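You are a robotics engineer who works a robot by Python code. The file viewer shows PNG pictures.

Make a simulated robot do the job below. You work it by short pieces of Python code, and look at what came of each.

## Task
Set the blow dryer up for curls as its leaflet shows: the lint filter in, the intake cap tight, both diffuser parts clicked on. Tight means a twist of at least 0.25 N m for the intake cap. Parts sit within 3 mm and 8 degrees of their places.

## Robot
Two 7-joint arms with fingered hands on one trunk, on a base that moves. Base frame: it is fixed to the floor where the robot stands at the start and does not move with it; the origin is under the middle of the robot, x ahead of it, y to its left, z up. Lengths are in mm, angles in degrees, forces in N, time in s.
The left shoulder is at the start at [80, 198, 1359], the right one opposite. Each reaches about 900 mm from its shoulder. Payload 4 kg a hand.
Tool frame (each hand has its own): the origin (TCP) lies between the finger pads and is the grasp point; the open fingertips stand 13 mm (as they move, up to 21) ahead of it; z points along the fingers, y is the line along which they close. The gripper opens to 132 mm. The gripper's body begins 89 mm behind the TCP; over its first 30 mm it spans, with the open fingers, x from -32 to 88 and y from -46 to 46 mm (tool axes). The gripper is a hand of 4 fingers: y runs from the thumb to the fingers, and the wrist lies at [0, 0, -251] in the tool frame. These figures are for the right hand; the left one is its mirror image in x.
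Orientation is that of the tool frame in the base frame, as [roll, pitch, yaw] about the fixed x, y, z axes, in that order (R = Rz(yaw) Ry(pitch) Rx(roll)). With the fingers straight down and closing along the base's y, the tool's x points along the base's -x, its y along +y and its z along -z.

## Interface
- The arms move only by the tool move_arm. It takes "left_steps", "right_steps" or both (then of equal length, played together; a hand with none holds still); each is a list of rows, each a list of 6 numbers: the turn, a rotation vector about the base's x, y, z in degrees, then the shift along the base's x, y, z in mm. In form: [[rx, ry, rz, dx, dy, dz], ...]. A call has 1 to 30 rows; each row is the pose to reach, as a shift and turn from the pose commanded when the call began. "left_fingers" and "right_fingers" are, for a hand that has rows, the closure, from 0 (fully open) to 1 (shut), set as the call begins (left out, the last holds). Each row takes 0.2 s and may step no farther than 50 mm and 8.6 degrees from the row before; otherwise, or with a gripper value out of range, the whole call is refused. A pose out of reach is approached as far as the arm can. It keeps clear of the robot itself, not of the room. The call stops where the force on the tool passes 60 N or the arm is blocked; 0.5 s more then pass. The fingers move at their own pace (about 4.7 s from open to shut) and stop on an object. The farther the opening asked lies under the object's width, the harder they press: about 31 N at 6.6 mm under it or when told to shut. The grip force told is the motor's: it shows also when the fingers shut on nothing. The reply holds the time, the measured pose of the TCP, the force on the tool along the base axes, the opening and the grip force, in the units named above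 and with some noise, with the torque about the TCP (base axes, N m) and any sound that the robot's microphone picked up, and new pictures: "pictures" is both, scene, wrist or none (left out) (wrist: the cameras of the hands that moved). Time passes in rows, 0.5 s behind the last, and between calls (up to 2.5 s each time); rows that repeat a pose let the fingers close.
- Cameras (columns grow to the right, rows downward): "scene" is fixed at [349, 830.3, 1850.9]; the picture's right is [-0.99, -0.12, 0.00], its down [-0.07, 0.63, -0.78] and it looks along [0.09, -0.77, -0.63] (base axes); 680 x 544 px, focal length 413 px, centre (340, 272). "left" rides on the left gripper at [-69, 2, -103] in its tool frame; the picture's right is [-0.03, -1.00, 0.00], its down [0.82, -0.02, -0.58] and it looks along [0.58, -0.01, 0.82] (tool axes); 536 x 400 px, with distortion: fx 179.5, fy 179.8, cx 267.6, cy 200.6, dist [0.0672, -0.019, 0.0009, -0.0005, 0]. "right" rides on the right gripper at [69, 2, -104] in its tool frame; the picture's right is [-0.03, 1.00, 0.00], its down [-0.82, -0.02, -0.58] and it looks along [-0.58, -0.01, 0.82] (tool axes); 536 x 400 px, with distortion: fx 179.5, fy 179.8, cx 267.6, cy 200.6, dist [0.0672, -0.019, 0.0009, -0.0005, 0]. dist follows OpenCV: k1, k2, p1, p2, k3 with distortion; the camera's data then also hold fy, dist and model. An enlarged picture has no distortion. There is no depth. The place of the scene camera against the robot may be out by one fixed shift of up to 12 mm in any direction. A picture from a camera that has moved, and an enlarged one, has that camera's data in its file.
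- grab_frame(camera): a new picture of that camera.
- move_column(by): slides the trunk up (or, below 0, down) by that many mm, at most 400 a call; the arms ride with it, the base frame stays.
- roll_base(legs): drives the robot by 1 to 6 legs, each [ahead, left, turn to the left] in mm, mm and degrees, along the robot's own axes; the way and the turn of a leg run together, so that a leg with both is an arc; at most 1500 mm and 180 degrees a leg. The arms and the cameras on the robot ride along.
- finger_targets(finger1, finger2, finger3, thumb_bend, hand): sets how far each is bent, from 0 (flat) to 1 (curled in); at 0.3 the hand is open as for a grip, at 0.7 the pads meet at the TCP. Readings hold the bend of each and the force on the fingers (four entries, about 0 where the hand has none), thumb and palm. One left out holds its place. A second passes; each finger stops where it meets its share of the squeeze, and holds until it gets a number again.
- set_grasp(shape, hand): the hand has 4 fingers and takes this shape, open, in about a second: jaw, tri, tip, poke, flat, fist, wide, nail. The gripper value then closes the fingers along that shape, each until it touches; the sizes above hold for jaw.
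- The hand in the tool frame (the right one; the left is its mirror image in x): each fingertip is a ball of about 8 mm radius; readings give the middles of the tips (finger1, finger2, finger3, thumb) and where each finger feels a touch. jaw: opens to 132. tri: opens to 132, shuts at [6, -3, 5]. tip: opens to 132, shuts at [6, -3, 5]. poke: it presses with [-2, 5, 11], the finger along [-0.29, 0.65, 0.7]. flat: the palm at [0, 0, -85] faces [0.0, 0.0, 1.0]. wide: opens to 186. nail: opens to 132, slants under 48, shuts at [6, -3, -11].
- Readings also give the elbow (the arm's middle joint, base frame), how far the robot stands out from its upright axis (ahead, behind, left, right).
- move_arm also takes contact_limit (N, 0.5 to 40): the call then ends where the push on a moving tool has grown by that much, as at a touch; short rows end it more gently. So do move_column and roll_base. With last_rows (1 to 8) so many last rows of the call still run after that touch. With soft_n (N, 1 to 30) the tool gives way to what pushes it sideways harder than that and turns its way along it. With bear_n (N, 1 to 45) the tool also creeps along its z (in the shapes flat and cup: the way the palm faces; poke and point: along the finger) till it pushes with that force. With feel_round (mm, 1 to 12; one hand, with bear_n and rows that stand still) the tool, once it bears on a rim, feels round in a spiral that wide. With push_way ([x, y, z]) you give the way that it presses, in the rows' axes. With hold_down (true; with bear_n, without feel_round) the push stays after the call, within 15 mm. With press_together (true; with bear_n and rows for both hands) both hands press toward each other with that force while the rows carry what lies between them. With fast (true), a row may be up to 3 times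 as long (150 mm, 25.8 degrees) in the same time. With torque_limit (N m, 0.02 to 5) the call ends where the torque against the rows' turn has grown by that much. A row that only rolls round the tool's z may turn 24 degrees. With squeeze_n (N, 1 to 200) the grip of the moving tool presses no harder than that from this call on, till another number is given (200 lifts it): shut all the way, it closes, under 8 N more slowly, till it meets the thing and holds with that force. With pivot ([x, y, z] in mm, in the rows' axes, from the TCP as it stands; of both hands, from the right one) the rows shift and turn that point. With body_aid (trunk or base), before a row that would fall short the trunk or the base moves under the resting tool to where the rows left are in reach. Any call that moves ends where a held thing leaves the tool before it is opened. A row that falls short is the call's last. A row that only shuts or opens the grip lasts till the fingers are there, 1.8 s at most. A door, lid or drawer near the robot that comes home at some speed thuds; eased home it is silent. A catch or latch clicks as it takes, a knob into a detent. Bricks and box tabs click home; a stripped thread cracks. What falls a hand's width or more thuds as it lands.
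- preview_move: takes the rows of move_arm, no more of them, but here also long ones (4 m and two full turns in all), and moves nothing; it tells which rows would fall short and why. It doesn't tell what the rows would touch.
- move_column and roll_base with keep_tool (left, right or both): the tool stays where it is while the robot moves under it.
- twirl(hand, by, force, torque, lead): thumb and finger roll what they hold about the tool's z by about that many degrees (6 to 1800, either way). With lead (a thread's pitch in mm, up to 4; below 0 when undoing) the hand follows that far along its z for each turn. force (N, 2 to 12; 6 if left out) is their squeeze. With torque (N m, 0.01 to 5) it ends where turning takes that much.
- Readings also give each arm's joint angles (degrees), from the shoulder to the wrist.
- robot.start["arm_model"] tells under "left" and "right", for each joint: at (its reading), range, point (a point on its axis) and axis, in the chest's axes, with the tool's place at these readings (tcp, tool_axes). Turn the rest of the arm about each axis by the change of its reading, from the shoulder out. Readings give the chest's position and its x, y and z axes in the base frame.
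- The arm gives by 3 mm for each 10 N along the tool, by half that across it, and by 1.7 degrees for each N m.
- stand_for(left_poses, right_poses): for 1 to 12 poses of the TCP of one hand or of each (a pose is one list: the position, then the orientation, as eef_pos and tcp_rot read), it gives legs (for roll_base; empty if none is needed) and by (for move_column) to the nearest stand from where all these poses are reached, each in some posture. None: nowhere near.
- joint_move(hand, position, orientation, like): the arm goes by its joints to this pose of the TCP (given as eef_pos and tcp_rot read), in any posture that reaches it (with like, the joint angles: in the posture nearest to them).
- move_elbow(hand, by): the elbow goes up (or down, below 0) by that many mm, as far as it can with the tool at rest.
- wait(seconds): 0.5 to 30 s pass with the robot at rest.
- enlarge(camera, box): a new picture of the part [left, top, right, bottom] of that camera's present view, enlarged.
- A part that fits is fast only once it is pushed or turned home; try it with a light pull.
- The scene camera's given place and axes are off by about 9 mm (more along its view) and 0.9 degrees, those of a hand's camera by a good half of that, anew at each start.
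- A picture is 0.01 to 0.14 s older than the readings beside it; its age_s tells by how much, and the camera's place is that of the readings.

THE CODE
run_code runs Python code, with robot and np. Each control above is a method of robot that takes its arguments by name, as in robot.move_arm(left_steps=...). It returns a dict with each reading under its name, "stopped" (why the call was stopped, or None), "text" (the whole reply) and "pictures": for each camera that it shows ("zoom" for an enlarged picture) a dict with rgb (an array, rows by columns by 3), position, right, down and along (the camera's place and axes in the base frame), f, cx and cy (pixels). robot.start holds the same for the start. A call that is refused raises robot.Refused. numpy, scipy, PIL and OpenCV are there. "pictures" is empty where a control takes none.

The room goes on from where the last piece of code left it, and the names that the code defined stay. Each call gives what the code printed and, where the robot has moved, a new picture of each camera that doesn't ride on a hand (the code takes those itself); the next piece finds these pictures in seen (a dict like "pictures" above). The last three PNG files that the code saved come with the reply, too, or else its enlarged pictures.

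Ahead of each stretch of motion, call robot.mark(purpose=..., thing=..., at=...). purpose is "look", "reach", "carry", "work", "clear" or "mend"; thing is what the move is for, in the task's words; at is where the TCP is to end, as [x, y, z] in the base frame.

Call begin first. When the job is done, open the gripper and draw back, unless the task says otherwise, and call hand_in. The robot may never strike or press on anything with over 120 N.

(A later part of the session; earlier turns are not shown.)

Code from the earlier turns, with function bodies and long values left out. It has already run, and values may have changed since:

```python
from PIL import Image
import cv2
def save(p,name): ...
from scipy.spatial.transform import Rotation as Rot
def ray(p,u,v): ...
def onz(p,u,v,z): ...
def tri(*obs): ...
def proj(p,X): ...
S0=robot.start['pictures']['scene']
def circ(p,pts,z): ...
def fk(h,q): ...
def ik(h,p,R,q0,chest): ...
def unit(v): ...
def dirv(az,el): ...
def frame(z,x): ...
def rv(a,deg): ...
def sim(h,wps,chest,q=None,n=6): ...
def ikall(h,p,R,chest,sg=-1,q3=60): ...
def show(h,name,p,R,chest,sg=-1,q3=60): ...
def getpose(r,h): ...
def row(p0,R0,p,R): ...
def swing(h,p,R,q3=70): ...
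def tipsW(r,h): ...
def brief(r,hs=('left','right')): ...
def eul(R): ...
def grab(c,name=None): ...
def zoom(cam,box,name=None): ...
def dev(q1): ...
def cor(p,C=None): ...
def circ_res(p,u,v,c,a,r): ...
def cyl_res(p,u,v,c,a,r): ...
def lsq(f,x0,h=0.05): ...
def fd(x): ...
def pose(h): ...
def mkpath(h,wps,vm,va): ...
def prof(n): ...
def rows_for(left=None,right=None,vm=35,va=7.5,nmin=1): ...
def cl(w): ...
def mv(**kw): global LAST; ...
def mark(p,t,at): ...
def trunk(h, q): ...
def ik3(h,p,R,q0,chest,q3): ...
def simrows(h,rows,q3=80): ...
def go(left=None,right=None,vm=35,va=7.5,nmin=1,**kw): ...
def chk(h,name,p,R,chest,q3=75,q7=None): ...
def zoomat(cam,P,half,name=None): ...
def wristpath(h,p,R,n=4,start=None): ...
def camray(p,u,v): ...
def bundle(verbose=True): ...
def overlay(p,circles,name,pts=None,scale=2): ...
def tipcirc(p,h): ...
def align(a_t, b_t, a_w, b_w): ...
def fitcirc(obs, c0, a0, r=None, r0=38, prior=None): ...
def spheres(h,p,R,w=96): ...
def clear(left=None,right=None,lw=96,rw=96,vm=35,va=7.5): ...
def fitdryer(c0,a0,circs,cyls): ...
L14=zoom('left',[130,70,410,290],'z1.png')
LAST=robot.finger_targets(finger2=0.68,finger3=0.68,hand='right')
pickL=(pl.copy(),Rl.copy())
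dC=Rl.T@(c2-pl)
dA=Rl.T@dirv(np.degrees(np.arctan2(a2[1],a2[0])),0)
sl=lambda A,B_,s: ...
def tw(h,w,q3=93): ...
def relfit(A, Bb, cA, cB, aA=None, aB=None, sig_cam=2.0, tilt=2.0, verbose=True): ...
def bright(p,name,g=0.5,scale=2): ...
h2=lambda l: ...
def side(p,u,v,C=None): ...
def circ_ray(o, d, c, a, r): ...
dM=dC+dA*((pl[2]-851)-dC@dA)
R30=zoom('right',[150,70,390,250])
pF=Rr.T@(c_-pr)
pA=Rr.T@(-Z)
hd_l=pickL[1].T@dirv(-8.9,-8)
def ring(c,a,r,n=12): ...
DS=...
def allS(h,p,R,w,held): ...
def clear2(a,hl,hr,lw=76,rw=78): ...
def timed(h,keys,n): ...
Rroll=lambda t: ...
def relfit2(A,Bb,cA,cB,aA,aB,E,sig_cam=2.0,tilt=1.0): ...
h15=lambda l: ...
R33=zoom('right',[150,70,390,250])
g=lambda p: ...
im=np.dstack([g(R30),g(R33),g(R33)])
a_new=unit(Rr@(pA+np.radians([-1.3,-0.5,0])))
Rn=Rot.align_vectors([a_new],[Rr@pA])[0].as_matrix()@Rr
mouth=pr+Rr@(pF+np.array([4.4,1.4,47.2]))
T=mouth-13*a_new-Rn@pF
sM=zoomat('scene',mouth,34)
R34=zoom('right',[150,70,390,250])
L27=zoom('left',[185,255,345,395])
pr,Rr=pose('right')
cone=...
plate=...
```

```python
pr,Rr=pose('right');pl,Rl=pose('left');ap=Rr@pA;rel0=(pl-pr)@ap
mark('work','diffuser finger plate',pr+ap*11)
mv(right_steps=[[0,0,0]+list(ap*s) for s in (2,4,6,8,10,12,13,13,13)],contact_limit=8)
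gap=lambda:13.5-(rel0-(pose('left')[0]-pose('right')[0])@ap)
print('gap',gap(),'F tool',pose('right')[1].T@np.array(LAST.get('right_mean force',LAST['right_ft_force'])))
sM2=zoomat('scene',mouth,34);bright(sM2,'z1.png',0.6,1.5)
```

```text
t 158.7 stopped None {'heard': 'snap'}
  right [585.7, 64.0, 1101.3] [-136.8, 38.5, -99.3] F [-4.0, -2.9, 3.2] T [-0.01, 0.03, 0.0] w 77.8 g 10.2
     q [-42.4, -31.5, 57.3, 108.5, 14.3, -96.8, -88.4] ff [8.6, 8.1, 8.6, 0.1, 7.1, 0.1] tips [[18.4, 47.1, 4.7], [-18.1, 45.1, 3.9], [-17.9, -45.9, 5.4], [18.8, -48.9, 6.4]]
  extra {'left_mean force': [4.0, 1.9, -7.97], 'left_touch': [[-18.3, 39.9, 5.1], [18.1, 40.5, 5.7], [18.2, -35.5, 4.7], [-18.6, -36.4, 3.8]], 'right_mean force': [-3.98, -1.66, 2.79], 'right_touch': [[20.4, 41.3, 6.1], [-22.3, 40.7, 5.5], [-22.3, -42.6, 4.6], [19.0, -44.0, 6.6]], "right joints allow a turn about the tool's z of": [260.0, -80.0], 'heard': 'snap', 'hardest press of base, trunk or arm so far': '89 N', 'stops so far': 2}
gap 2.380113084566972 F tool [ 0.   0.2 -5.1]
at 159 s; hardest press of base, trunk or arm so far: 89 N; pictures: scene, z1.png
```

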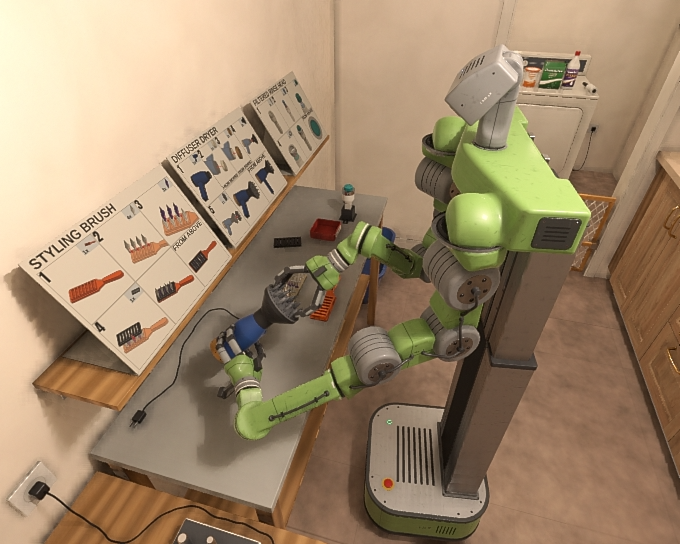

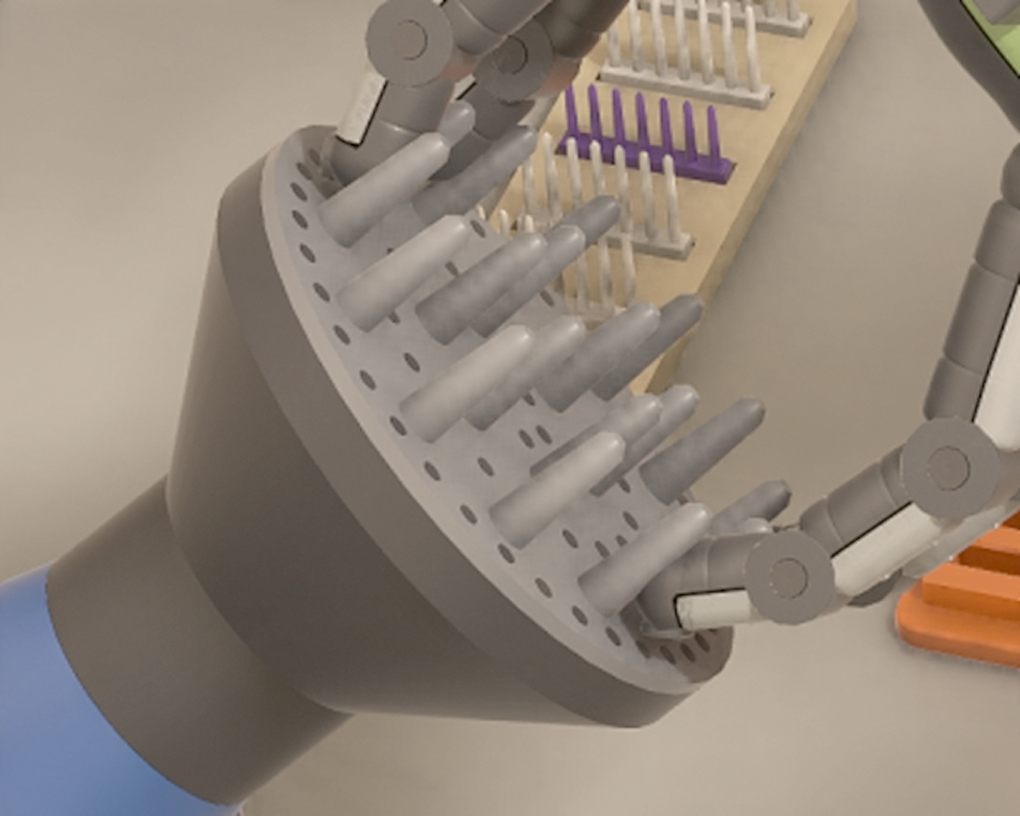

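```python
mark('work','diffuser finger plate',pose('right')[0]-ap*2)
mv(right_steps=[[0,0,0]+list(-ap*s) for s in (1.5,2.8,3.8,3.8,3.8,3.8)])
print('gap',gap(),'F tool',pose('right')[1].T@np.array(LAST.get('right_mean force',LAST['right_ft_force'])))
sM3=zoomat('scene',mouth,34);bright(sM3,'z1.png',0.6,1.5)
```

```text
t 160.4 stopped None {}
  right [582.1, 61.3, 1100.9] [-136.8, 38.4, -99.3] F [2.4, 0.9, -0.7] T [0.03, -0.01, 0.04] w 77.9 g 10.1
     q [-42.6, -31.9, 57.4, 108.9, 14.2, -97.0, -88.2] ff [8.5, 7.6, 8.5, 0.1, 7.1, 0.0] tips [[18.4, 47.1, 4.7], [-18.1, 45.1, 3.9], [-17.9, -45.9, 5.4], [18.8, -48.9, 6.4]]
  extra {'left_mean force': [-1.35, -0.88, -4.68], 'left_touch': [[-17.8, 40.3, 5.2], [18.2, 40.5, 4.4], [18.2, -36.4, 3.9], [-17.4, -35.9, 4.0]], 'right_mean force': [1.29, 0.77, -0.44], 'right_touch': [[20.6, 41.3, 5.5], [-21.9, 41.0, 6.4], [-21.8, -41.8, 5.6], [18.5, -43.4, 5.9]], "right joints allow a turn about the tool's z of": [260.0, -80.0], 'hardest press of base, trunk or arm so far': '89 N', 'stops so far': 2}
gap 3.8513357956221057 F tool [-0.5 -0.2  1.5]
at 160 s; hardest press of base, trunk or arm so far: 89 N; pictures: scene, z1.png
```

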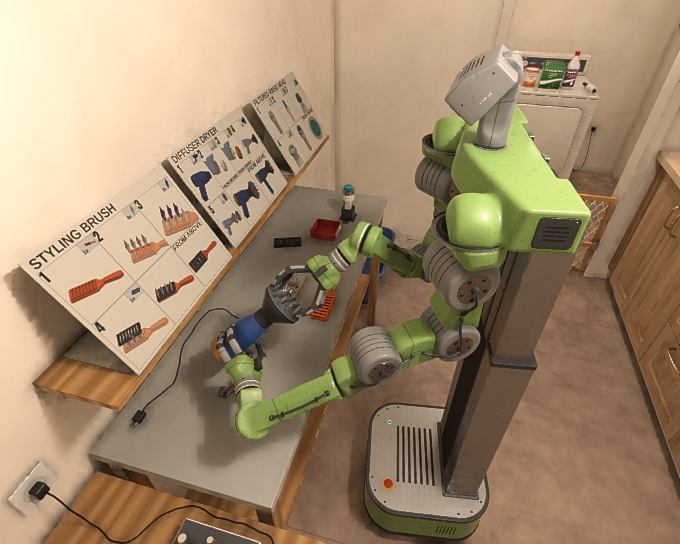

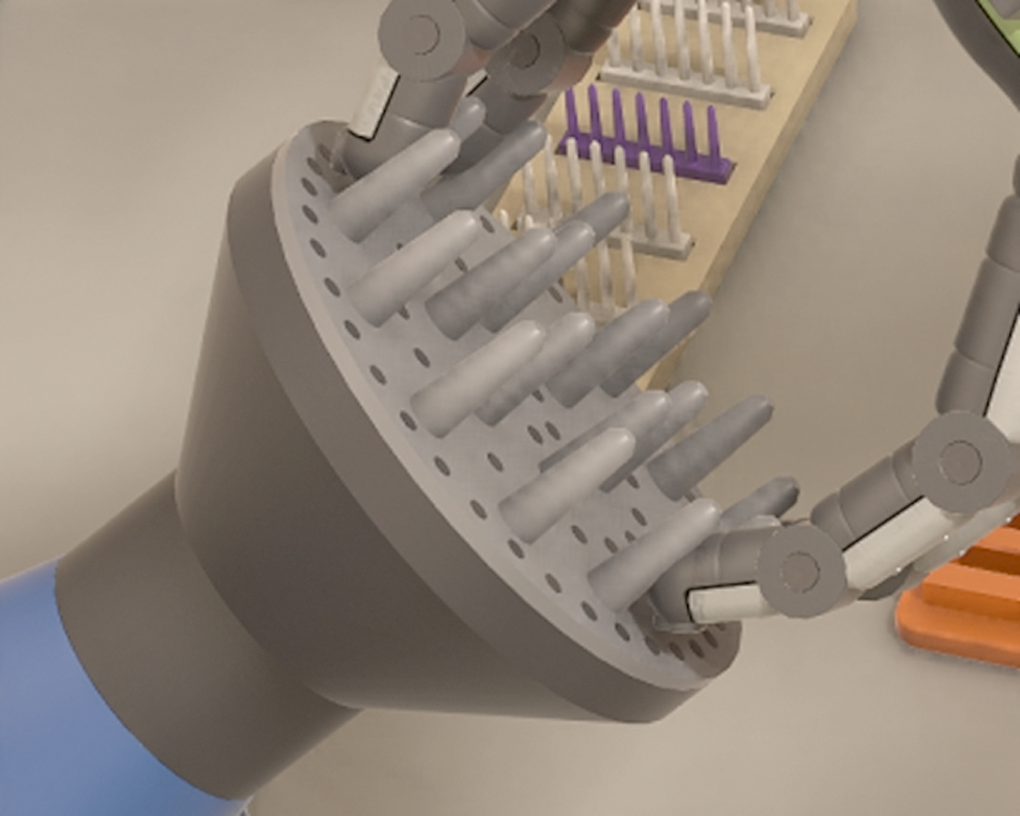

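```python
mv(right_steps=[[0,0,0]+list(-ap*s) for s in (1.1,1.1,1.1)])
print('gap',gap(),'F tool',pose('right')[1].T@np.array(LAST.get('right_mean force',LAST['right_ft_force'])))
sM3=zoomat('scene',mouth,34);bright(sM3,'z1.png',0.6,1.5);zoom('scene',[120,270,330,440],'z2.png')
```

```text
t 161.5 stopped None {}
  right [584.1, 62.4, 1102.0] [-136.8, 38.4, -99.3] F [2.2, 1.3, -2.0] T [0.03, 0.02, 0.04] w 77.9 g 9.8
     q [-42.5, -31.9, 57.6, 108.8, 14.4, -97.2, -88.2] ff [8.5, 7.8, 8.2, 0.0, 7.0, 0.1] tips [[18.4, 47.1, 4.7], [-18.1, 45.1, 3.9], [-17.9, -45.9, 5.4], [18.8, -48.9, 6.4]]
  extra {'left_mean force': [-1.85, -1.15, -3.78], 'left_touch': [[-18.2, 40.7, 5.0], [17.3, 40.4, 4.7], [17.3, -36.2, 4.2], [-18.2, -35.5, 3.7]], 'right_mean force': [1.89, 0.84, -1.47], 'right_touch': [[19.7, 41.6, 6.3], [-21.8, 41.1, 6.3], [-21.9, -42.0, 5.3], [19.2, -43.7, 6.0]], "right joints allow a turn about the tool's z of": [260.0, -80.0], 'hardest press of base, trunk or arm so far': '89 N', 'stops so far': 2}
gap 2.456332817399641 F tool [0.  0.  2.5]
at 162 s; hardest press of base, trunk or arm so far: 89 N; pictures: scene, z1.png, z2.png
```

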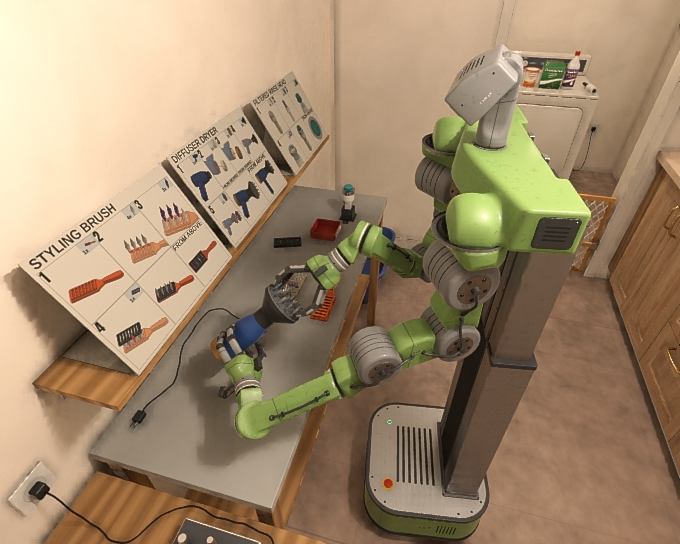

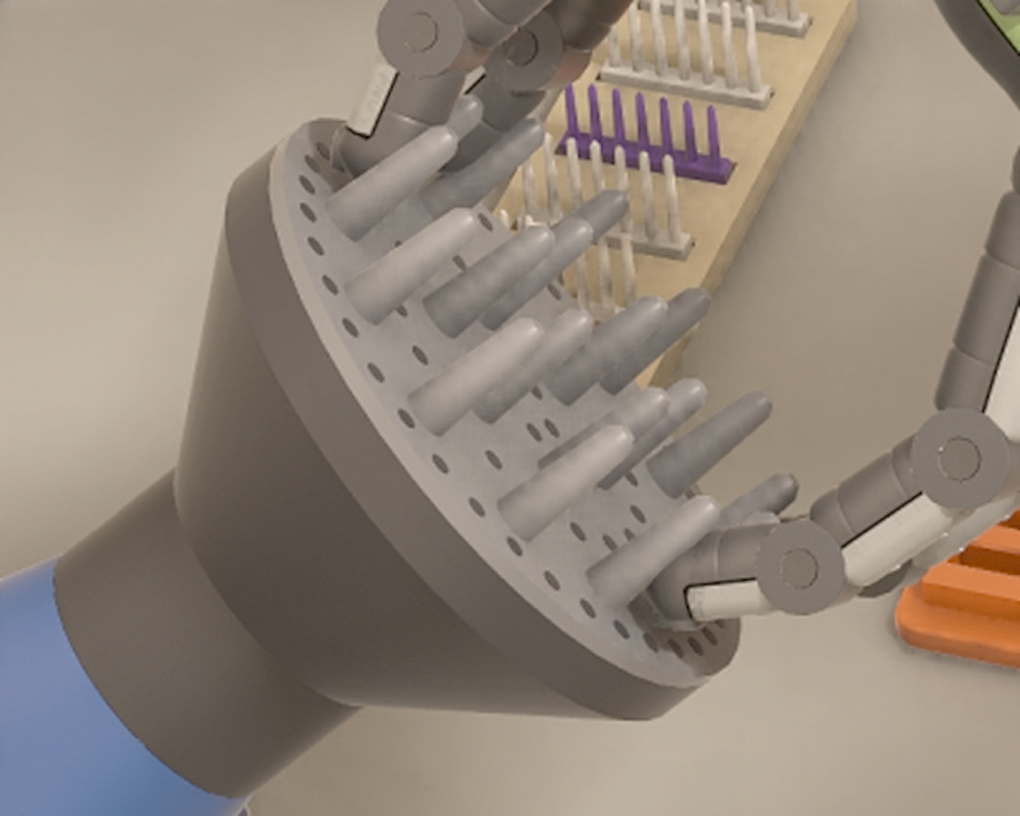

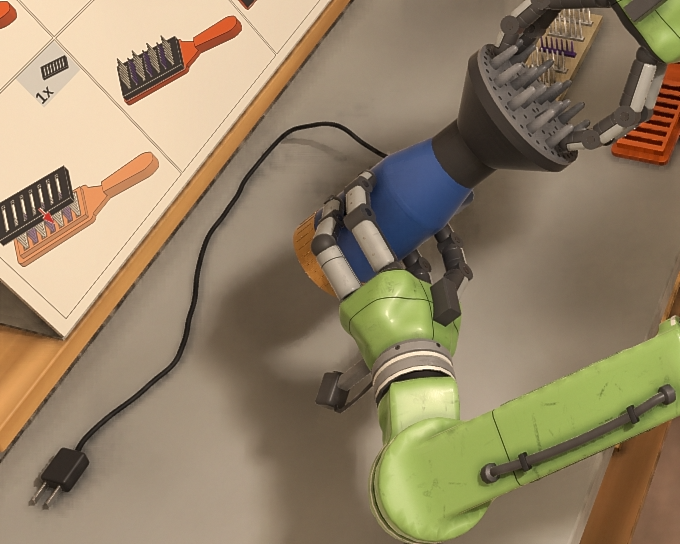

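```python
mark('clear','diffuser finger plate',pose('right')[0])
mv(right_steps=[[0]*6]*2,right_fingers=cl(98))
L28=zoom('left',[130,70,410,290]);im=np.dstack([g(L14),g(L28),g(L28)]);Image.fromarray(im).save('z1.png')
pl,Rl=pose('left');pr,Rr=pose('right')
a0=dirv(81.2,0);h0=dirv(-8.8,0)
Rfin=rv(h0,5.7)@rv(a0,1.7)@pickL[1];print(Rfin@dA*100,Rfin@hd_l*100)
Gf=np.array([612,143,851+44.5]);Tfin=Gf-Rfin@(dC+dA*60)
DS2=DS+[(p,8) for p in ring(dM+dA*22,dA,42,20)]
wf=Tfin+[0,0,14]-251*Rfin[:,2];print(wf)
KL=[]
for s_,w_,f in ((0.15,pl-251*Rl[:,2]+[0,0,15],0.03),(0.35,[610,325,1075],0.3),(0.55,[595,255,1145],0.62),(0.75,[565,178,1180],0.9),(0.9,wf+[12,0,35],1),(1,wf,1)):
    R_=sl(Rl,Rfin,f);KL.append((s_,np.array(w_,float)+251*R_[:,2],R_))
print([k[1].round(0) for k in KL])
KR=[(0.18,pr-Rr[:,2]*48,Rr),(0.55,[570,-60,1115],Rr),(1,[575,-75,1105],Rr)]
a=dict(left_steps=timed('left',KL,30),right_steps=timed('right',KR,30));o=clear2(a,DS2,None,rw=98);print(robot.preview_move(**a)['text'][:400])
```

```text
t 163.4 stopped None {}
  right [582.6, 62.0, 1102.3] [-136.8, 38.3, -99.4] F [0.4, -0.2, 0.1] T [-0.04, 0.01, 0.0] w 97.7 g 0.1
     q [-42.6, -32.0, 57.7, 108.9, 14.4, -97.4, -88.1] ff [0.1, 0.0, 0.0, 0.1, 0.0, 0.1] tips [[18.0, 55.4, 6.4], [-17.8, 56.5, 5.0], [-18.2, -56.9, 4.2], [17.9, -57.3, 6.2]]
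  extra {'left_mean force': [-0.4, -0.27, -5.05], 'left_touch': [[-18.4, 40.4, 5.2], [17.8, 40.5, 4.7], [18.0, -35.4, 4.1], [-17.9, -36.1, 4.1]], 'right_mean force': [0.38, 0.14, -0.46], "right joints allow a turn about the tool's z of": [260.0, -80.0], 'hardest press of base, trunk or arm so far': '89 N', 'stops so far': 2}
[14.8 98.4  9.9] [ 97.6 -13.6 -16.8]
[ 482.8  141.4 1130.2]
[array([ 727.,  135., 1026.]), array([ 820.,  188., 1088.]), array([ 831.,  232., 1064.]), array([730., 190., 991.]), array([621., 143., 948.]), array([609., 143., 913.])]
left max step 36.6 10.1
right max step 14.0 0.0
hands [ -3.  -3.   5.  16.  24.  29.  44.  89. 135. 180. 218. 216. 214. 213. 211. 206. 197. 186. 174. 162. 152. 146. 128. 105.  89.  83.  88.  94.  99. 102.]
shelf [ 81.  79.  75.  69.  62.  50.  29.   3. -25. -41. -41. -41. -41. -41. -41. -41. -36. -36. -31.  -8.   0.  37.  68. 103. 138. 138. 138. 138. 138. 138.]
tableL [ 39.  42.  49.  56.  64.  82. 108. 120. 130. 138. 141. 143. 146. 147. 143. 138. 131. 122. 111. 100.  89.  81.  72.  65.  57.  49.  37.  25.  16.  12.]
tableR [200. 205. 213. 219. 223. 225. 225. 224. 223. 221. 219. 218. 216. 214. 212. 211. 210. 209. 208. 207. 206. 205. 204. 203. 203. 202. 201. 201. 201. 200.]
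left_steps (17.3, array([-11., -60.,  93.,  63., 151.,  79., 159.]), np.float64(0.0)) [-11. -40.  60.  89. 145.  96. 151.]
right_steps (40.7, array([ -12.,  -66.,   77.,  113.,   34.,  -82., -118.]), np.float64(0.1)) [ -12.  -50.   60.  122.   38.  -93. -112.]
left hand would fall short: row 12, 13, 14, 15, 16, 17, 18, 19, 20, 21, 22, 23, 24, 25, 26, 27, 28, 29, 30 (row 12: joint 3, 4, 7 at its end (1 is at the shoulder); short by 4.0 mm and 3.0 degrees; the last pose is in reach with the trunk moved by -50.0 mm; with body_aid the robot looks for a place from which the rows are in reach)
left fingertips at the last pose, as now bent (base frame): [[647.
at 163 s; hardest press of base, trunk or arm so far: 89 N; pictures: scene, z1.png
```

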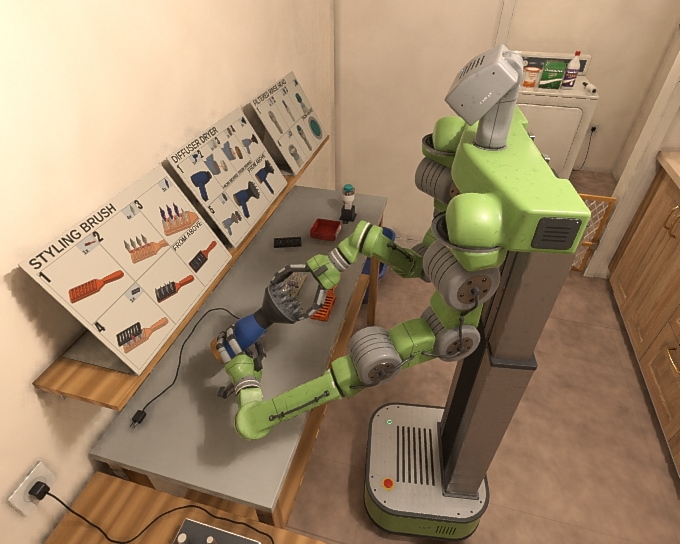

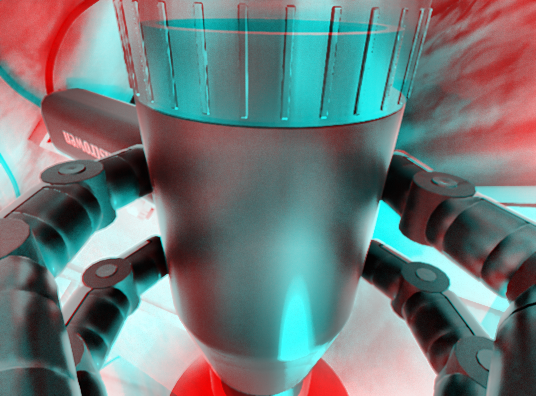

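```python
mark('clear','diffuser finger plate',pr-Rr[:,2]*45)
go(right=[(pr-Rr[:,2]*45,Rr)],vm=25)
pl,Rl=pose('left');pr,Rr=pose('right')
Rfin=rv(h0,5.1)@rv(a0,1.7)@pickL[1];Tfin=Gf-Rfin@(dC+dA*60)
R_un=rv(Rl[:,2],126)@Rl
def Rmix(f1,f2):
    R_=sl(R_un,Rfin,f2);return rv(R_[:,2],-126*(1-f1))@R_
KL=[(0.16,[715,135,1025],Rmix(0.27,0)),(0.33,[705,140,1048],Rmix(0.56,0.0)),(0.48,[695,135,1050],Rmix(0.8,0.08)),(0.62,[692,115,1045],Rmix(0.96,0.3)),(0.76,[700,100,1010],Rmix(1,0.64)),(0.88,[680,112,955],Rmix(1,0.93)),(1,Tfin+[0,0,22],Rfin)]
KR=[(0.3,[570,-50,1120],Rr),(0.55,[575,-75,1110],Rr),(1,[575,-75,1110],Rr)]
a=dict(left_steps=timed('left',KL,30),right_steps=timed('right',KR,30));o=clear2(a,DS2,None,rw=98);print(robot.preview_move(**a)['text'][:400])
```

```text
right_steps trunk 110.2 [-46. -66.  91.  99.   6. -85. -88.] 0.0
rows 2
t 164.3 stopped None {}
  right [548.4, 46.9, 1129.6] [-136.9, 38.4, -99.3] F [0.2, -0.8, -0.4] T [-0.01, 0.01, 0.02] w 97.7 g 0.1
     q [-45.7, -37.9, 61.7, 115.5, 15.1, -104.2, -84.3] ff [0.0, 0.0, 0.0, 0.0, 0.1, 0.1] tips [[18.0, 55.4, 6.4], [-17.8, 56.5, 5.0], [-18.2, -56.9, 4.2], [17.9, -57.3, 6.2]]
  extra {'left_touch': [[-17.6, 39.4, 5.1], [18.1, 39.7, 5.6], [18.5, -35.2, 3.6], [-17.8, -35.0, 3.9]], "right joints allow a turn about the tool's z of": [260.0, -90.0], 'hardest press of base, trunk or arm so far': '89 N', 'stops so far': 2}
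left max step 26.9 9.1
right max step 15.2 0.0
hands [ 27.  29.  32.  27.  27.  38.  55.  68.  82.  98. 118. 139. 160. 161. 162. 156. 149. 143. 137. 132. 133. 134. 118. 102.  90.  86.  86.  90.  96. 100.]
shelf [ 79.  76.  72.  70.  62.  52.  43.  38.  36.  35.  37.  39.  41.  44.  46.  49.  53.  56.  58.  61.  63.  67.  74.  89. 108. 126. 138. 138. 138. 138.]
tableL [36. 33. 31. 31. 34. 39. 47. 58. 71. 57. 42. 29. 20. 13. 10.  8.  7.  7. 10. 13. 17. 23. 29. 29. 30. 32. 25. 21. 19. 18.]
tableR [225. 224. 223. 222. 221. 220. 218. 217. 216. 215. 213. 211. 209. 207. 206. 206. 205. 205. 205. 205. 205. 205. 205. 205. 205. 205. 205. 205. 205. 205.]
left_steps (20.9, array([-11., -60.,  93.,  65.,  17., -81.,  24.]), np.float64(0.0)) [-11. -39.  60.  90.  24. -98.  29.]
right_steps (40.2, array([ -12.,  -66.,   78.,  113.,   35.,  -83., -118.]), np.float64(0.1)) [ -12.  -49.   60.  122.   39.  -95. -111.]
left hand would fall short: row 27 (row 27: joint 2, 7 at its end (1 is at the shoulder); short by 5.0 mm and 75.0 degrees; another posture of the arm reaches the last pose; with body_aid the robot looks for a place from which the rows are in reach)
left fingertips at the last pose, as now bent (base frame): [[647.0, 117.0, 937.0], [653.0, 153.0, 940.0], [581.0, 168.0, 898.0], [576.0, 133.0, 895.0
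at 164 s; hardest press of base, trunk or arm so far: 89 N; pictures: scene
```

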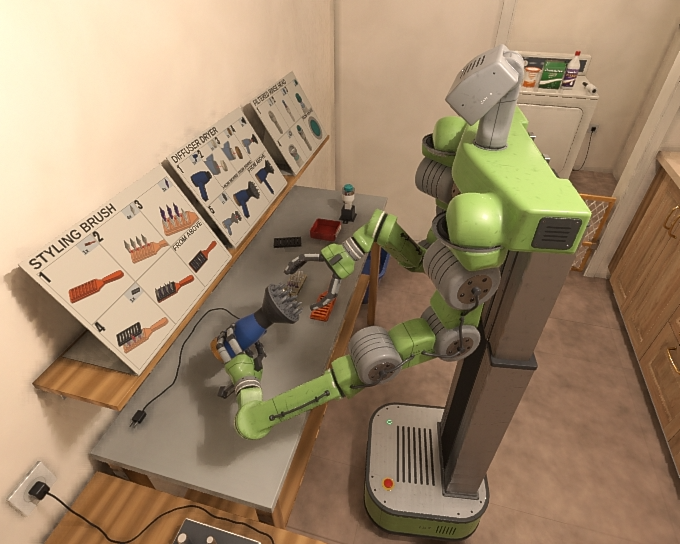

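```python
KL=[(0.16,[708,138,1026],Rmix(0.27,0)),(0.33,[680,150,1056],Rmix(0.56,0.0)),(0.48,[672,145,1068],Rmix(0.8,0.08)),(0.62,[686,120,1060],Rmix(0.96,0.3)),(0.76,[703,100,1015],Rmix(1,0.64)),(0.88,[685,110,957],Rmix(1,0.93)),(1,Tfin+[0,0,22],Rfin)]
a=dict(left_steps=timed('left',KL,34),right_steps=timed('right',KR,34));o=clear2(a,DS2,None,rw=98)
def rebase(rows,k):
    b=np.array(rows[k-1]);Rb=Rot.from_rotvec(np.radians(b[:3]))
    return [[float(x) for x in np.r_[np.degrees((Rot.from_rotvec(np.radians(r[:3]))*Rb.inv()).as_rotvec()),np.array(r[3:])-b[3:]]] for r in rows[k:]]
a1={k:v[:19] for k,v in a.items()};a2=dict(left_steps=rebase(a['left_steps'],19))
print(robot.preview_move(**a1)['text'][:200])
```

```text
left max step 26.3 8.0
right max step 13.4 0.0
hands [ 27.  28.  32.  27.  22.  27.  40.  54.  63.  75.  88. 103. 119. 136. 152. 153. 154. 152. 147. 143. 140. 134. 132. 133. 135. 123. 108.  96.  88.  86.  87.
  91.  97. 100.]
shelf [ 79.  77.  74.  73.  69.  61.  53.  50.  50.  52.  54.  56.  56.  58.  61.  62.  57.  52.  48.  44.  42.  48.  56.  57.  62.  68.  80.  96. 112. 128. 138.
 138. 138. 138.]
tableL [36. 33. 31. 31. 32. 36. 42. 51. 62. 74. 68. 57. 47. 40. 35. 31. 28. 26. 24. 23. 23. 24. 24. 26. 29. 33. 32. 32. 35. 31. 25. 21. 19. 18.]
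tableR [225. 224. 223. 222. 221. 220. 219. 218. 217. 216. 215. 214. 212. 210. 209. 207. 206. 206. 205. 205. 205. 205. 205. 205. 205. 205. 205. 205. 205. 205. 205.
 205. 205. 205.]
left_steps (24.9, array([-11., -60.,  93.,  65.,  17., -81.,  24.]), np.float64(0.0)) [-11. -39.  60.  90.  24. -98.  29.]
right_steps (40.2, array([ -12.,  -66.,   78.,  113.,   35.,  -83., -118.]), np.float64(0.1)) [ -12.  -49.   60.  122.   39.  -95. -111.]
every row is in reach
left fingertips at the last pose, as now bent (base frame): [[724.0, 141.0, 1079.0], [718.0, 150.0, 1044.0], [642.0, 114.0, 1047.0], [648.0, 106.0, 1082.0]]
right fingertips at t
at 164 s; hardest press of base, trunk or arm so far: 89 N; pictures: scene
```

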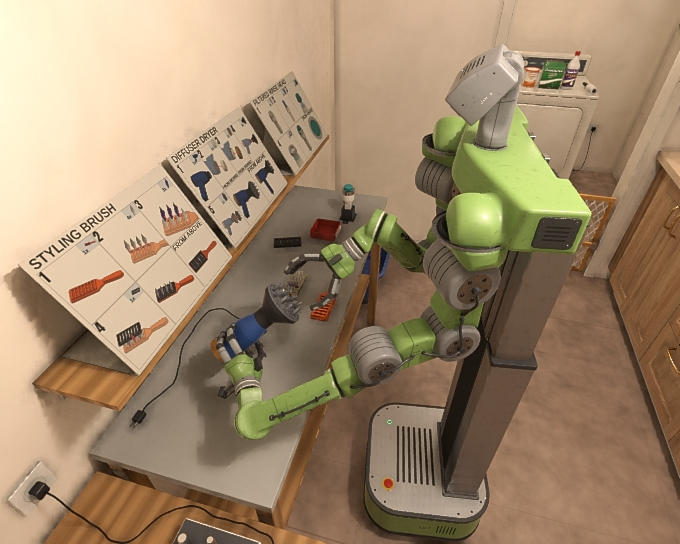

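```python
KR=[(0.25,[548,-30,1140],Rr),(0.55,[575,-75,1115],Rr),(1,[575,-75,1115],Rr)]
a=dict(left_steps=timed('left',KL,34),right_steps=timed('right',KR,34));o=clear2(a,DS2,None,rw=98);assert o[:,0].min()>22
a1={k:v[:19] for k,v in a.items()};a2=dict(left_steps=rebase(a['left_steps'],19))
t=robot.preview_move(**a1)['text'];assert 'every row is in reach' in t,t
mark('carry','blow dryer',Tfin)
mv(**a1);assert not LAST['stopped']
t=robot.preview_move(**a2)['text'];assert 'every row is in reach' in t,t
mv(**a2)
zoomat('scene',Gf+[40,60,10],70,'z1.png');grab('right','z2.png');grab('left','z3.png')
```

```text
left max step 26.3 8.0
right max step 11.5 0.0
hands [ 29.  32.  36.  34.  35.  43.  54.  67.  78.  89. 101. 115. 130. 145. 155. 155. 155. 152. 147. 143. 140. 134. 132. 134. 137. 122. 108.  96.  89.  89.  89.
  94. 100. 104.]
shelf [ 79.  77.  74.  73.  69.  61.  53.  50.  50.  52.  54.  56.  56.  58.  61.  62.  57.  52.  48.  44.  42.  48.  56.  57.  62.  68.  80.  96. 112. 128. 138.
 138. 138. 138.]
tableL [36. 33. 31. 31. 32. 36. 42. 51. 62. 74. 68. 57. 47. 40. 35. 31. 28. 26. 24. 23. 23. 24. 24. 26. 29. 33. 32. 32. 35. 31. 25. 21. 19. 18.]
tableR [226. 228. 230. 232. 233. 234. 235. 235. 235. 235. 233. 230. 226. 222. 218. 215. 212. 211. 210. 210. 210. 210. 210. 210. 210. 210. 210. 210. 210. 210. 210.
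 210. 210. 210.]
left_steps (24.9, array([-11., -60.,  93.,  65.,  17., -81.,  24.]), np.float64(0.0)) [-11. -39.  60.  90.  24. -98.  29.]
right_steps (40.2, array([ -12.,  -66.,   78.,  113.,   35.,  -84., -117.]), np.float64(0.1)) [ -12.  -48.   60.  123.   40.  -97. -110.]
t 168.6 stopped None {}
  left [680.3, 129.7, 1064.6] [-172.8, 73.0, 122.0] F [0.1, 0.6, -6.2] T [-0.01, 0.09, 0.0] w 66.5 g 30.9
     q [22.0, -20.9, 76.5, 45.6, 108.8, -110.6, 49.4] ff [28.8, 28.7, 28.6, 0.1, 29.0, 0.0] tips [[-18.0, 44.5, 4.8], [18.3, 44.2, 5.9], [17.9, -40.1, 5.1], [-18.2, -40.7, 5.5]]
  right [573.8, -74.0, 1115.3] [-136.5, 38.5, -99.0] F [-0.7, 0.9, -0.4] T [-0.01, -0.03, 0.0] w 97.7 g 0.0
     q [-11.5, -45.6, 57.4, 124.3, 40.6, -97.9, -110.1] ff [0.0, 0.1, 0.0, 0.0, 0.1, 0.1] tips [[18.0, 55.4, 6.4], [-17.8, 56.5, 5.0], [-18.2, -56.9, 4.2], [17.9, -57.3, 6.2]]
  extra {'left_touch': [[-17.0, 39.6, 4.8], [17.9, 40.2, 4.7], [18.0, -36.6, 3.4], [-17.7, -36.3, 4.1]], "left joints allow a turn about the tool's z of": [240.0, -130.0], "right joints allow a turn about the tool's z of": [290.0, -70.0], 'hardest press of base, trunk or arm so far': '89 N', 'stops so far': 2}
t 172.6 stopped None {}
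  left [609.9, 144.8, 919.2] [150.1, -4.9, 80.7] F [-0.4, -0.9, -6.1] T [-0.15, 0.13, -0.03] w 66.5 g 31.2
     q [-10.2, -44.7, 68.6, 83.9, 22.9, -92.9, 27.1] ff [28.2, 27.8, 29.6, 0.0, 29.4, 0.0] tips [[-18.0, 44.5, 4.8], [18.3, 44.2, 5.9], [17.9, -40.1, 5.1], [-18.2, -40.7, 5.5]]
  extra {'left_touch': [[-18.0, 38.9, 4.5], [18.8, 39.5, 5.2], [18.7, -35.9, 4.5], [-18.1, -35.8, 3.7]], "left joints allow a turn about the tool's z of": [200.0, -150.0], 'hardest press of base, trunk or arm so far': '89 N', 'stops so far': 2}
at 173 s; hardest press of base, trunk or arm so far: 89 N; pictures: scene, z1.png, z2.png, z3.png
```

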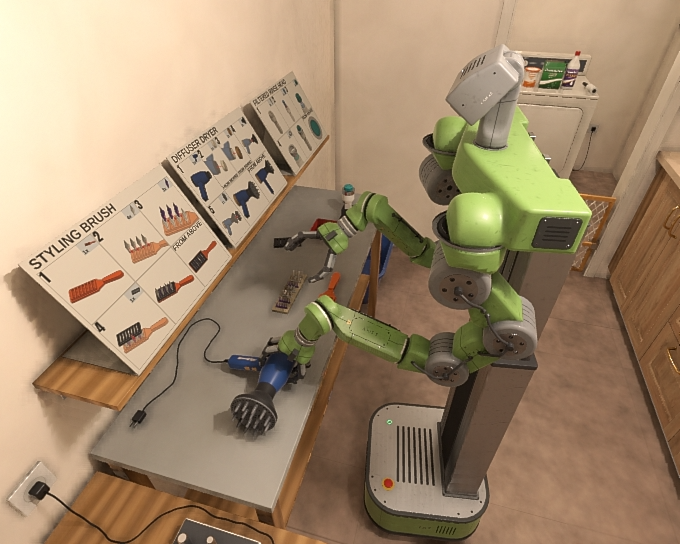

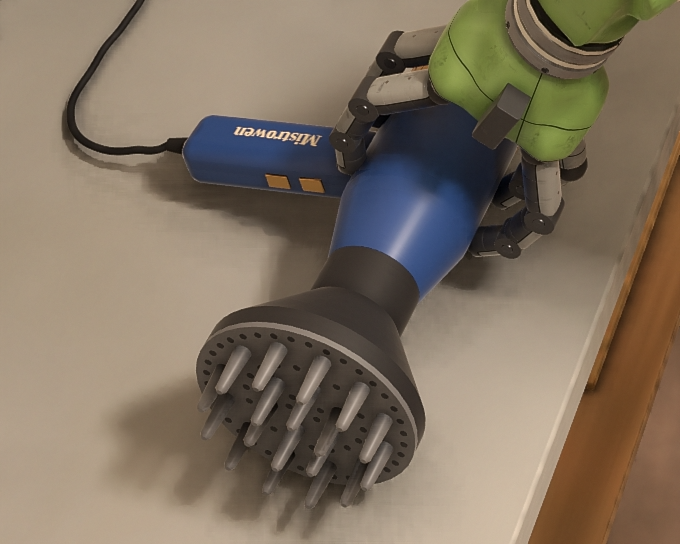

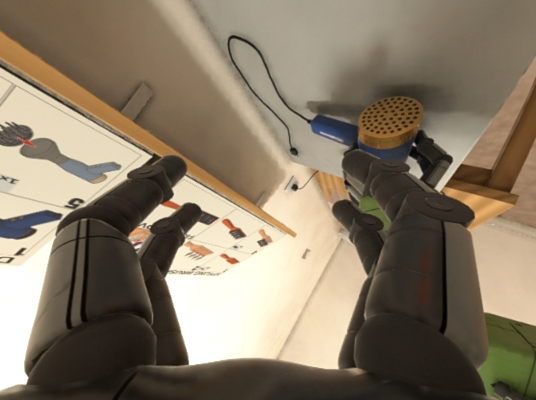

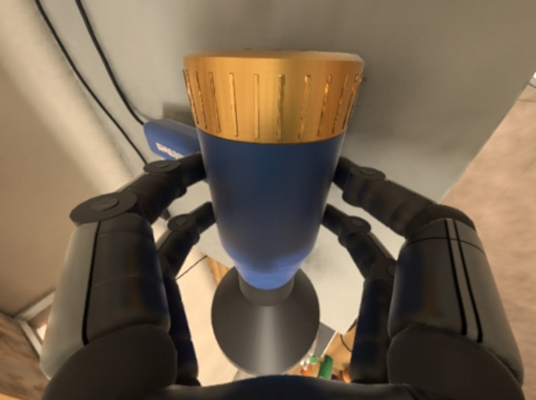

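```python
mv(left_steps=[[0,0,0,0,0,-z] for z in (5,10,14,16.5,18,19.5,21,22.5,24)],contact_limit=6)
zoomat('scene',Gf+[40,60,10],70,'z1.png');zoomat('right',Gf+[50,0,0],70,'z2.png');print(tipsW(LAST,'left'),Tfin)
```

```text
t 175.4 stopped stopped in row 9 (left hand): the force on the tool changed by as much as was asked; the commanded pose now lies on the row's line, as far along as the tool got {}
  left [610.6, 142.9, 899.9] [149.9, -5.5, 80.6] F [-0.6, 0.7, -4.5] T [0.1, 0.03, -0.02] w 66.5 g 31.6
     q [-11.0, -43.6, 66.0, 82.5, 20.4, -89.1, 26.4] ff [28.0, 28.6, 28.9, 0.0, 29.6, 0.0] tips [[-18.0, 44.5, 4.8], [18.3, 44.2, 5.9], [17.9, -40.1, 5.1], [-18.2, -40.7, 5.5]]
  extra {'left_touch': [[-18.0, 38.3, 4.7], [18.1, 38.8, 5.0], [18.4, -36.2, 4.3], [-18.3, -36.5, 3.8]], "left joints allow a turn about the tool's z of": [200.0, -150.0], 'hardest press of base, trunk or arm so far': '89 N', 'stops so far': 2, 'stopped in row 9 (left hand)': "the force on the tool changed by as much as was asked; the commanded pose now lies on the row's line, as far along as the tool got"}
[[647.7 116.8 916.3]
 [654.  152.5 918.6]
 [582.2 168.  877.2]
 [576.  132.7 873.1]] [609.3 143.2 899.4]
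at 175 s; hardest press of base, trunk or arm so far: 89 N; pictures: scene, z1.png, z2.png
```

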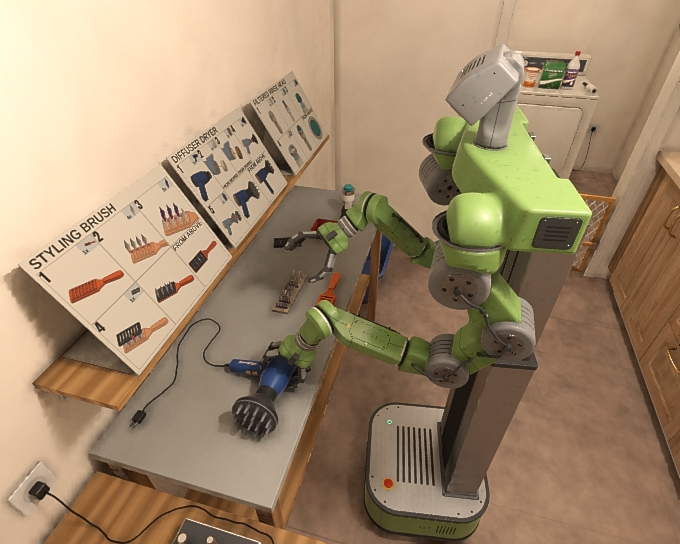

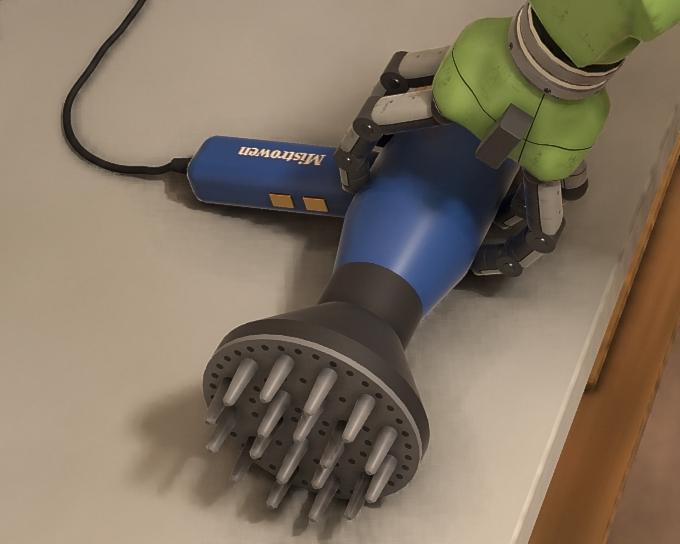

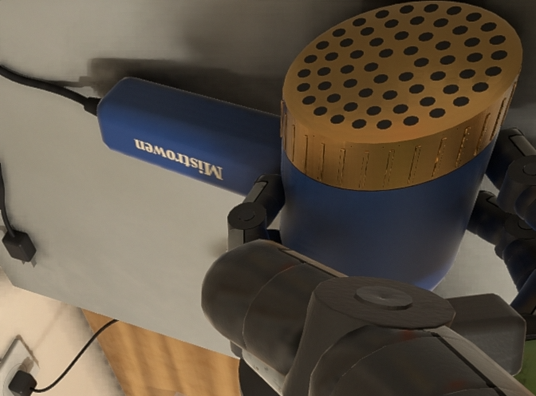

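```python
mv(left_steps=[[0,0,0,0,0,-1.3]]*2)
pl,Rl=pose('left');endL=np.array([585,140,1015.])
mark('clear','blow dryer',endL)
mv(left_steps=[[0]*6]*2,left_fingers=cl(94))
pl,Rl=pose('left');assert max(LAST['left_finger forces'])<1.5
go(left=[(pl-Rl[:,2]*50,Rl),(endL,Rl)],vm=22)
zoomat('scene',Gf+[50,60,10],62,'z1.png');p=zoomat('left',Gf+[0,60,0],130);bright(p,'z2.png',0.8,1.5)
Sf=grab('scene');im=np.dstack([cv2.cvtColor(S0['rgb'],cv2.COLOR_RGB2GRAY)]+[cv2.cvtColor(Sf['rgb'],cv2.COLOR_RGB2GRAY)]*2)[50:544,0:420];Image.fromarray(cv2.resize(im,None,fx=2,fy=2)).save('z3.png')
```

```text
t 175.8 stopped None {}
  left [610.5, 142.9, 899.7] [150.0, -5.5, 80.6] F [1.6, 0.3, -0.3] T [0.08, 0.0, -0.04] w 66.6 g 30.8
     q [-11.0, -43.6, 65.9, 82.4, 20.3, -88.9, 26.3] ff [28.4, 29.0, 28.4, 0.0, 29.2, 0.1] tips [[-18.0, 44.5, 4.8], [18.3, 44.2, 5.9], [17.9, -40.1, 5.1], [-18.2, -40.7, 5.5]]
  extra {'left_touch': [[-19.2, 39.3, 4.2], [18.5, 40.7, 6.1], [18.5, -35.3, 4.4], [-18.4, -36.5, 3.5]], "left joints allow a turn about the tool's z of": [200.0, -150.0], 'hardest press of base, trunk or arm so far': '89 N', 'stops so far': 2}
t 178.2 stopped None {}
  left [609.8, 142.0, 899.8] [149.9, -5.7, 80.4] F [-0.8, -0.8, 0.3] T [0.02, 0.01, 0.01] w 94.2 g 0.1
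     q [-11.1, -43.7, 65.9, 82.6, 20.2, -89.0, 26.4] ff [0.0, 0.0, 0.0, 0.0, 0.1, 0.0] tips [[-17.9, 55.4, 5.3], [19.2, 55.2, 4.7], [18.6, -54.7, 4.9], [-19.8, -55.0, 5.5]]
  extra {'left_mean force': [-0.43, 0.08, -0.99], 'right_mean force': [0.02, -0.14, 0.12], "left joints allow a turn about the tool's z of": [200.0, -150.0], 'hardest press of base, trunk or arm so far': '89 N', 'stops so far': 2}
left_steps trunk 39.8 [ -13.  -62.   93.   84.   26. -103.   33.] 0.0
rows 7
t 180.0 stopped None {}
  left [585.2, 140.7, 1013.0] [150.1, -5.1, 80.7] F [0.0, 0.6, 0.8] T [-0.03, -0.01, 0.0] w 94.2 g 0.0
     q [-12.3, -53.0, 82.6, 90.7, 29.5, -110.2, 35.7] ff [0.1, 0.0, 0.0, 0.0, 0.0, 0.1] tips [[-17.9, 55.4, 5.3], [19.2, 55.2, 4.7], [18.6, -54.7, 4.9], [-19.8, -55.0, 5.5]]
  extra {"left joints allow a turn about the tool's z of": [220.0, -140.0], 'hardest press of base, trunk or arm so far': '89 N', 'stops so far': 2}
at 180 s; hardest press of base, trunk or arm so far: 89 N; pictures: scene, z1.png, z2.png, z3.png
```

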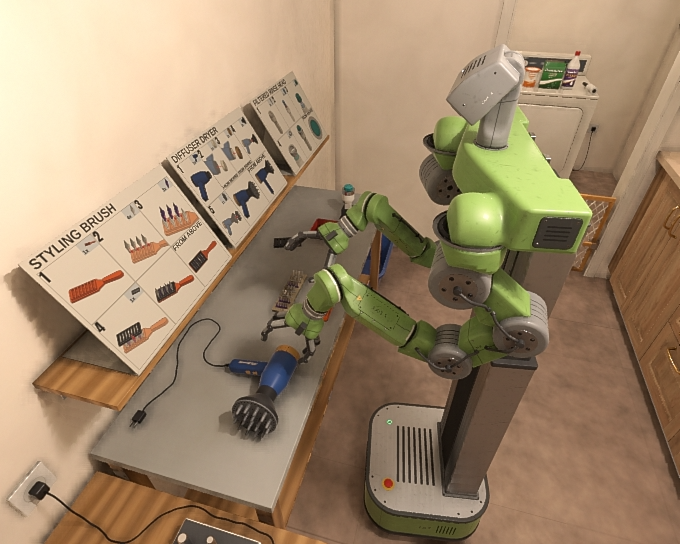

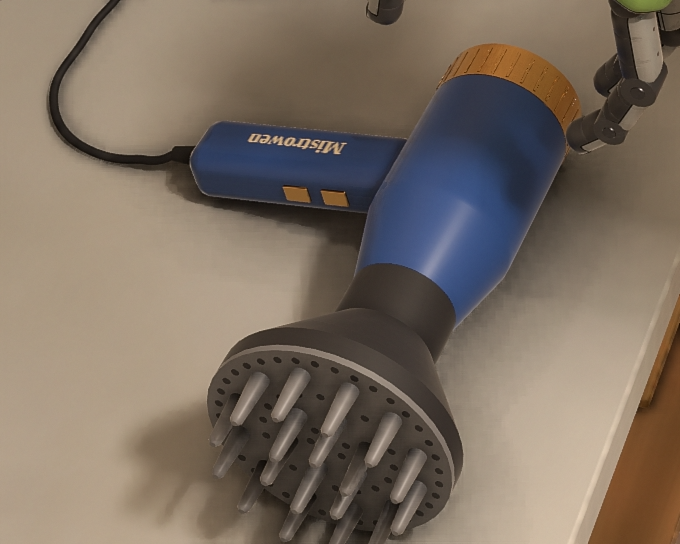

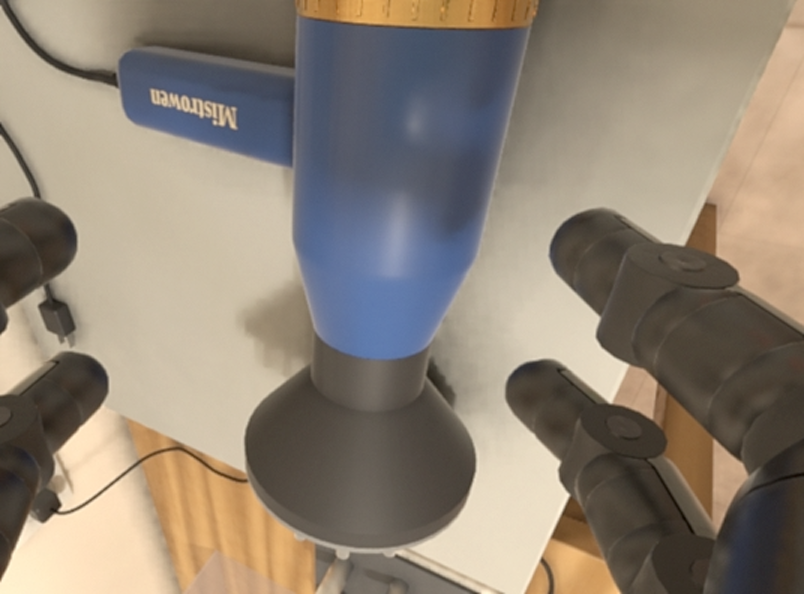

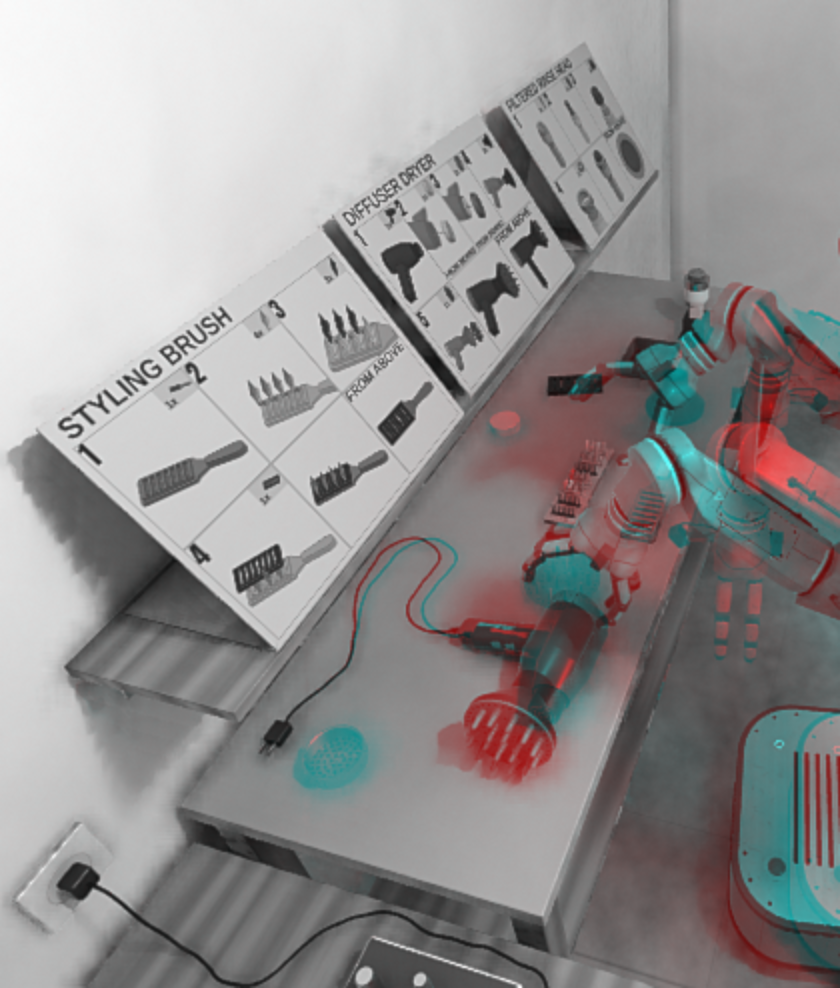

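Request:
hand_in()

```text
Handed in.
```

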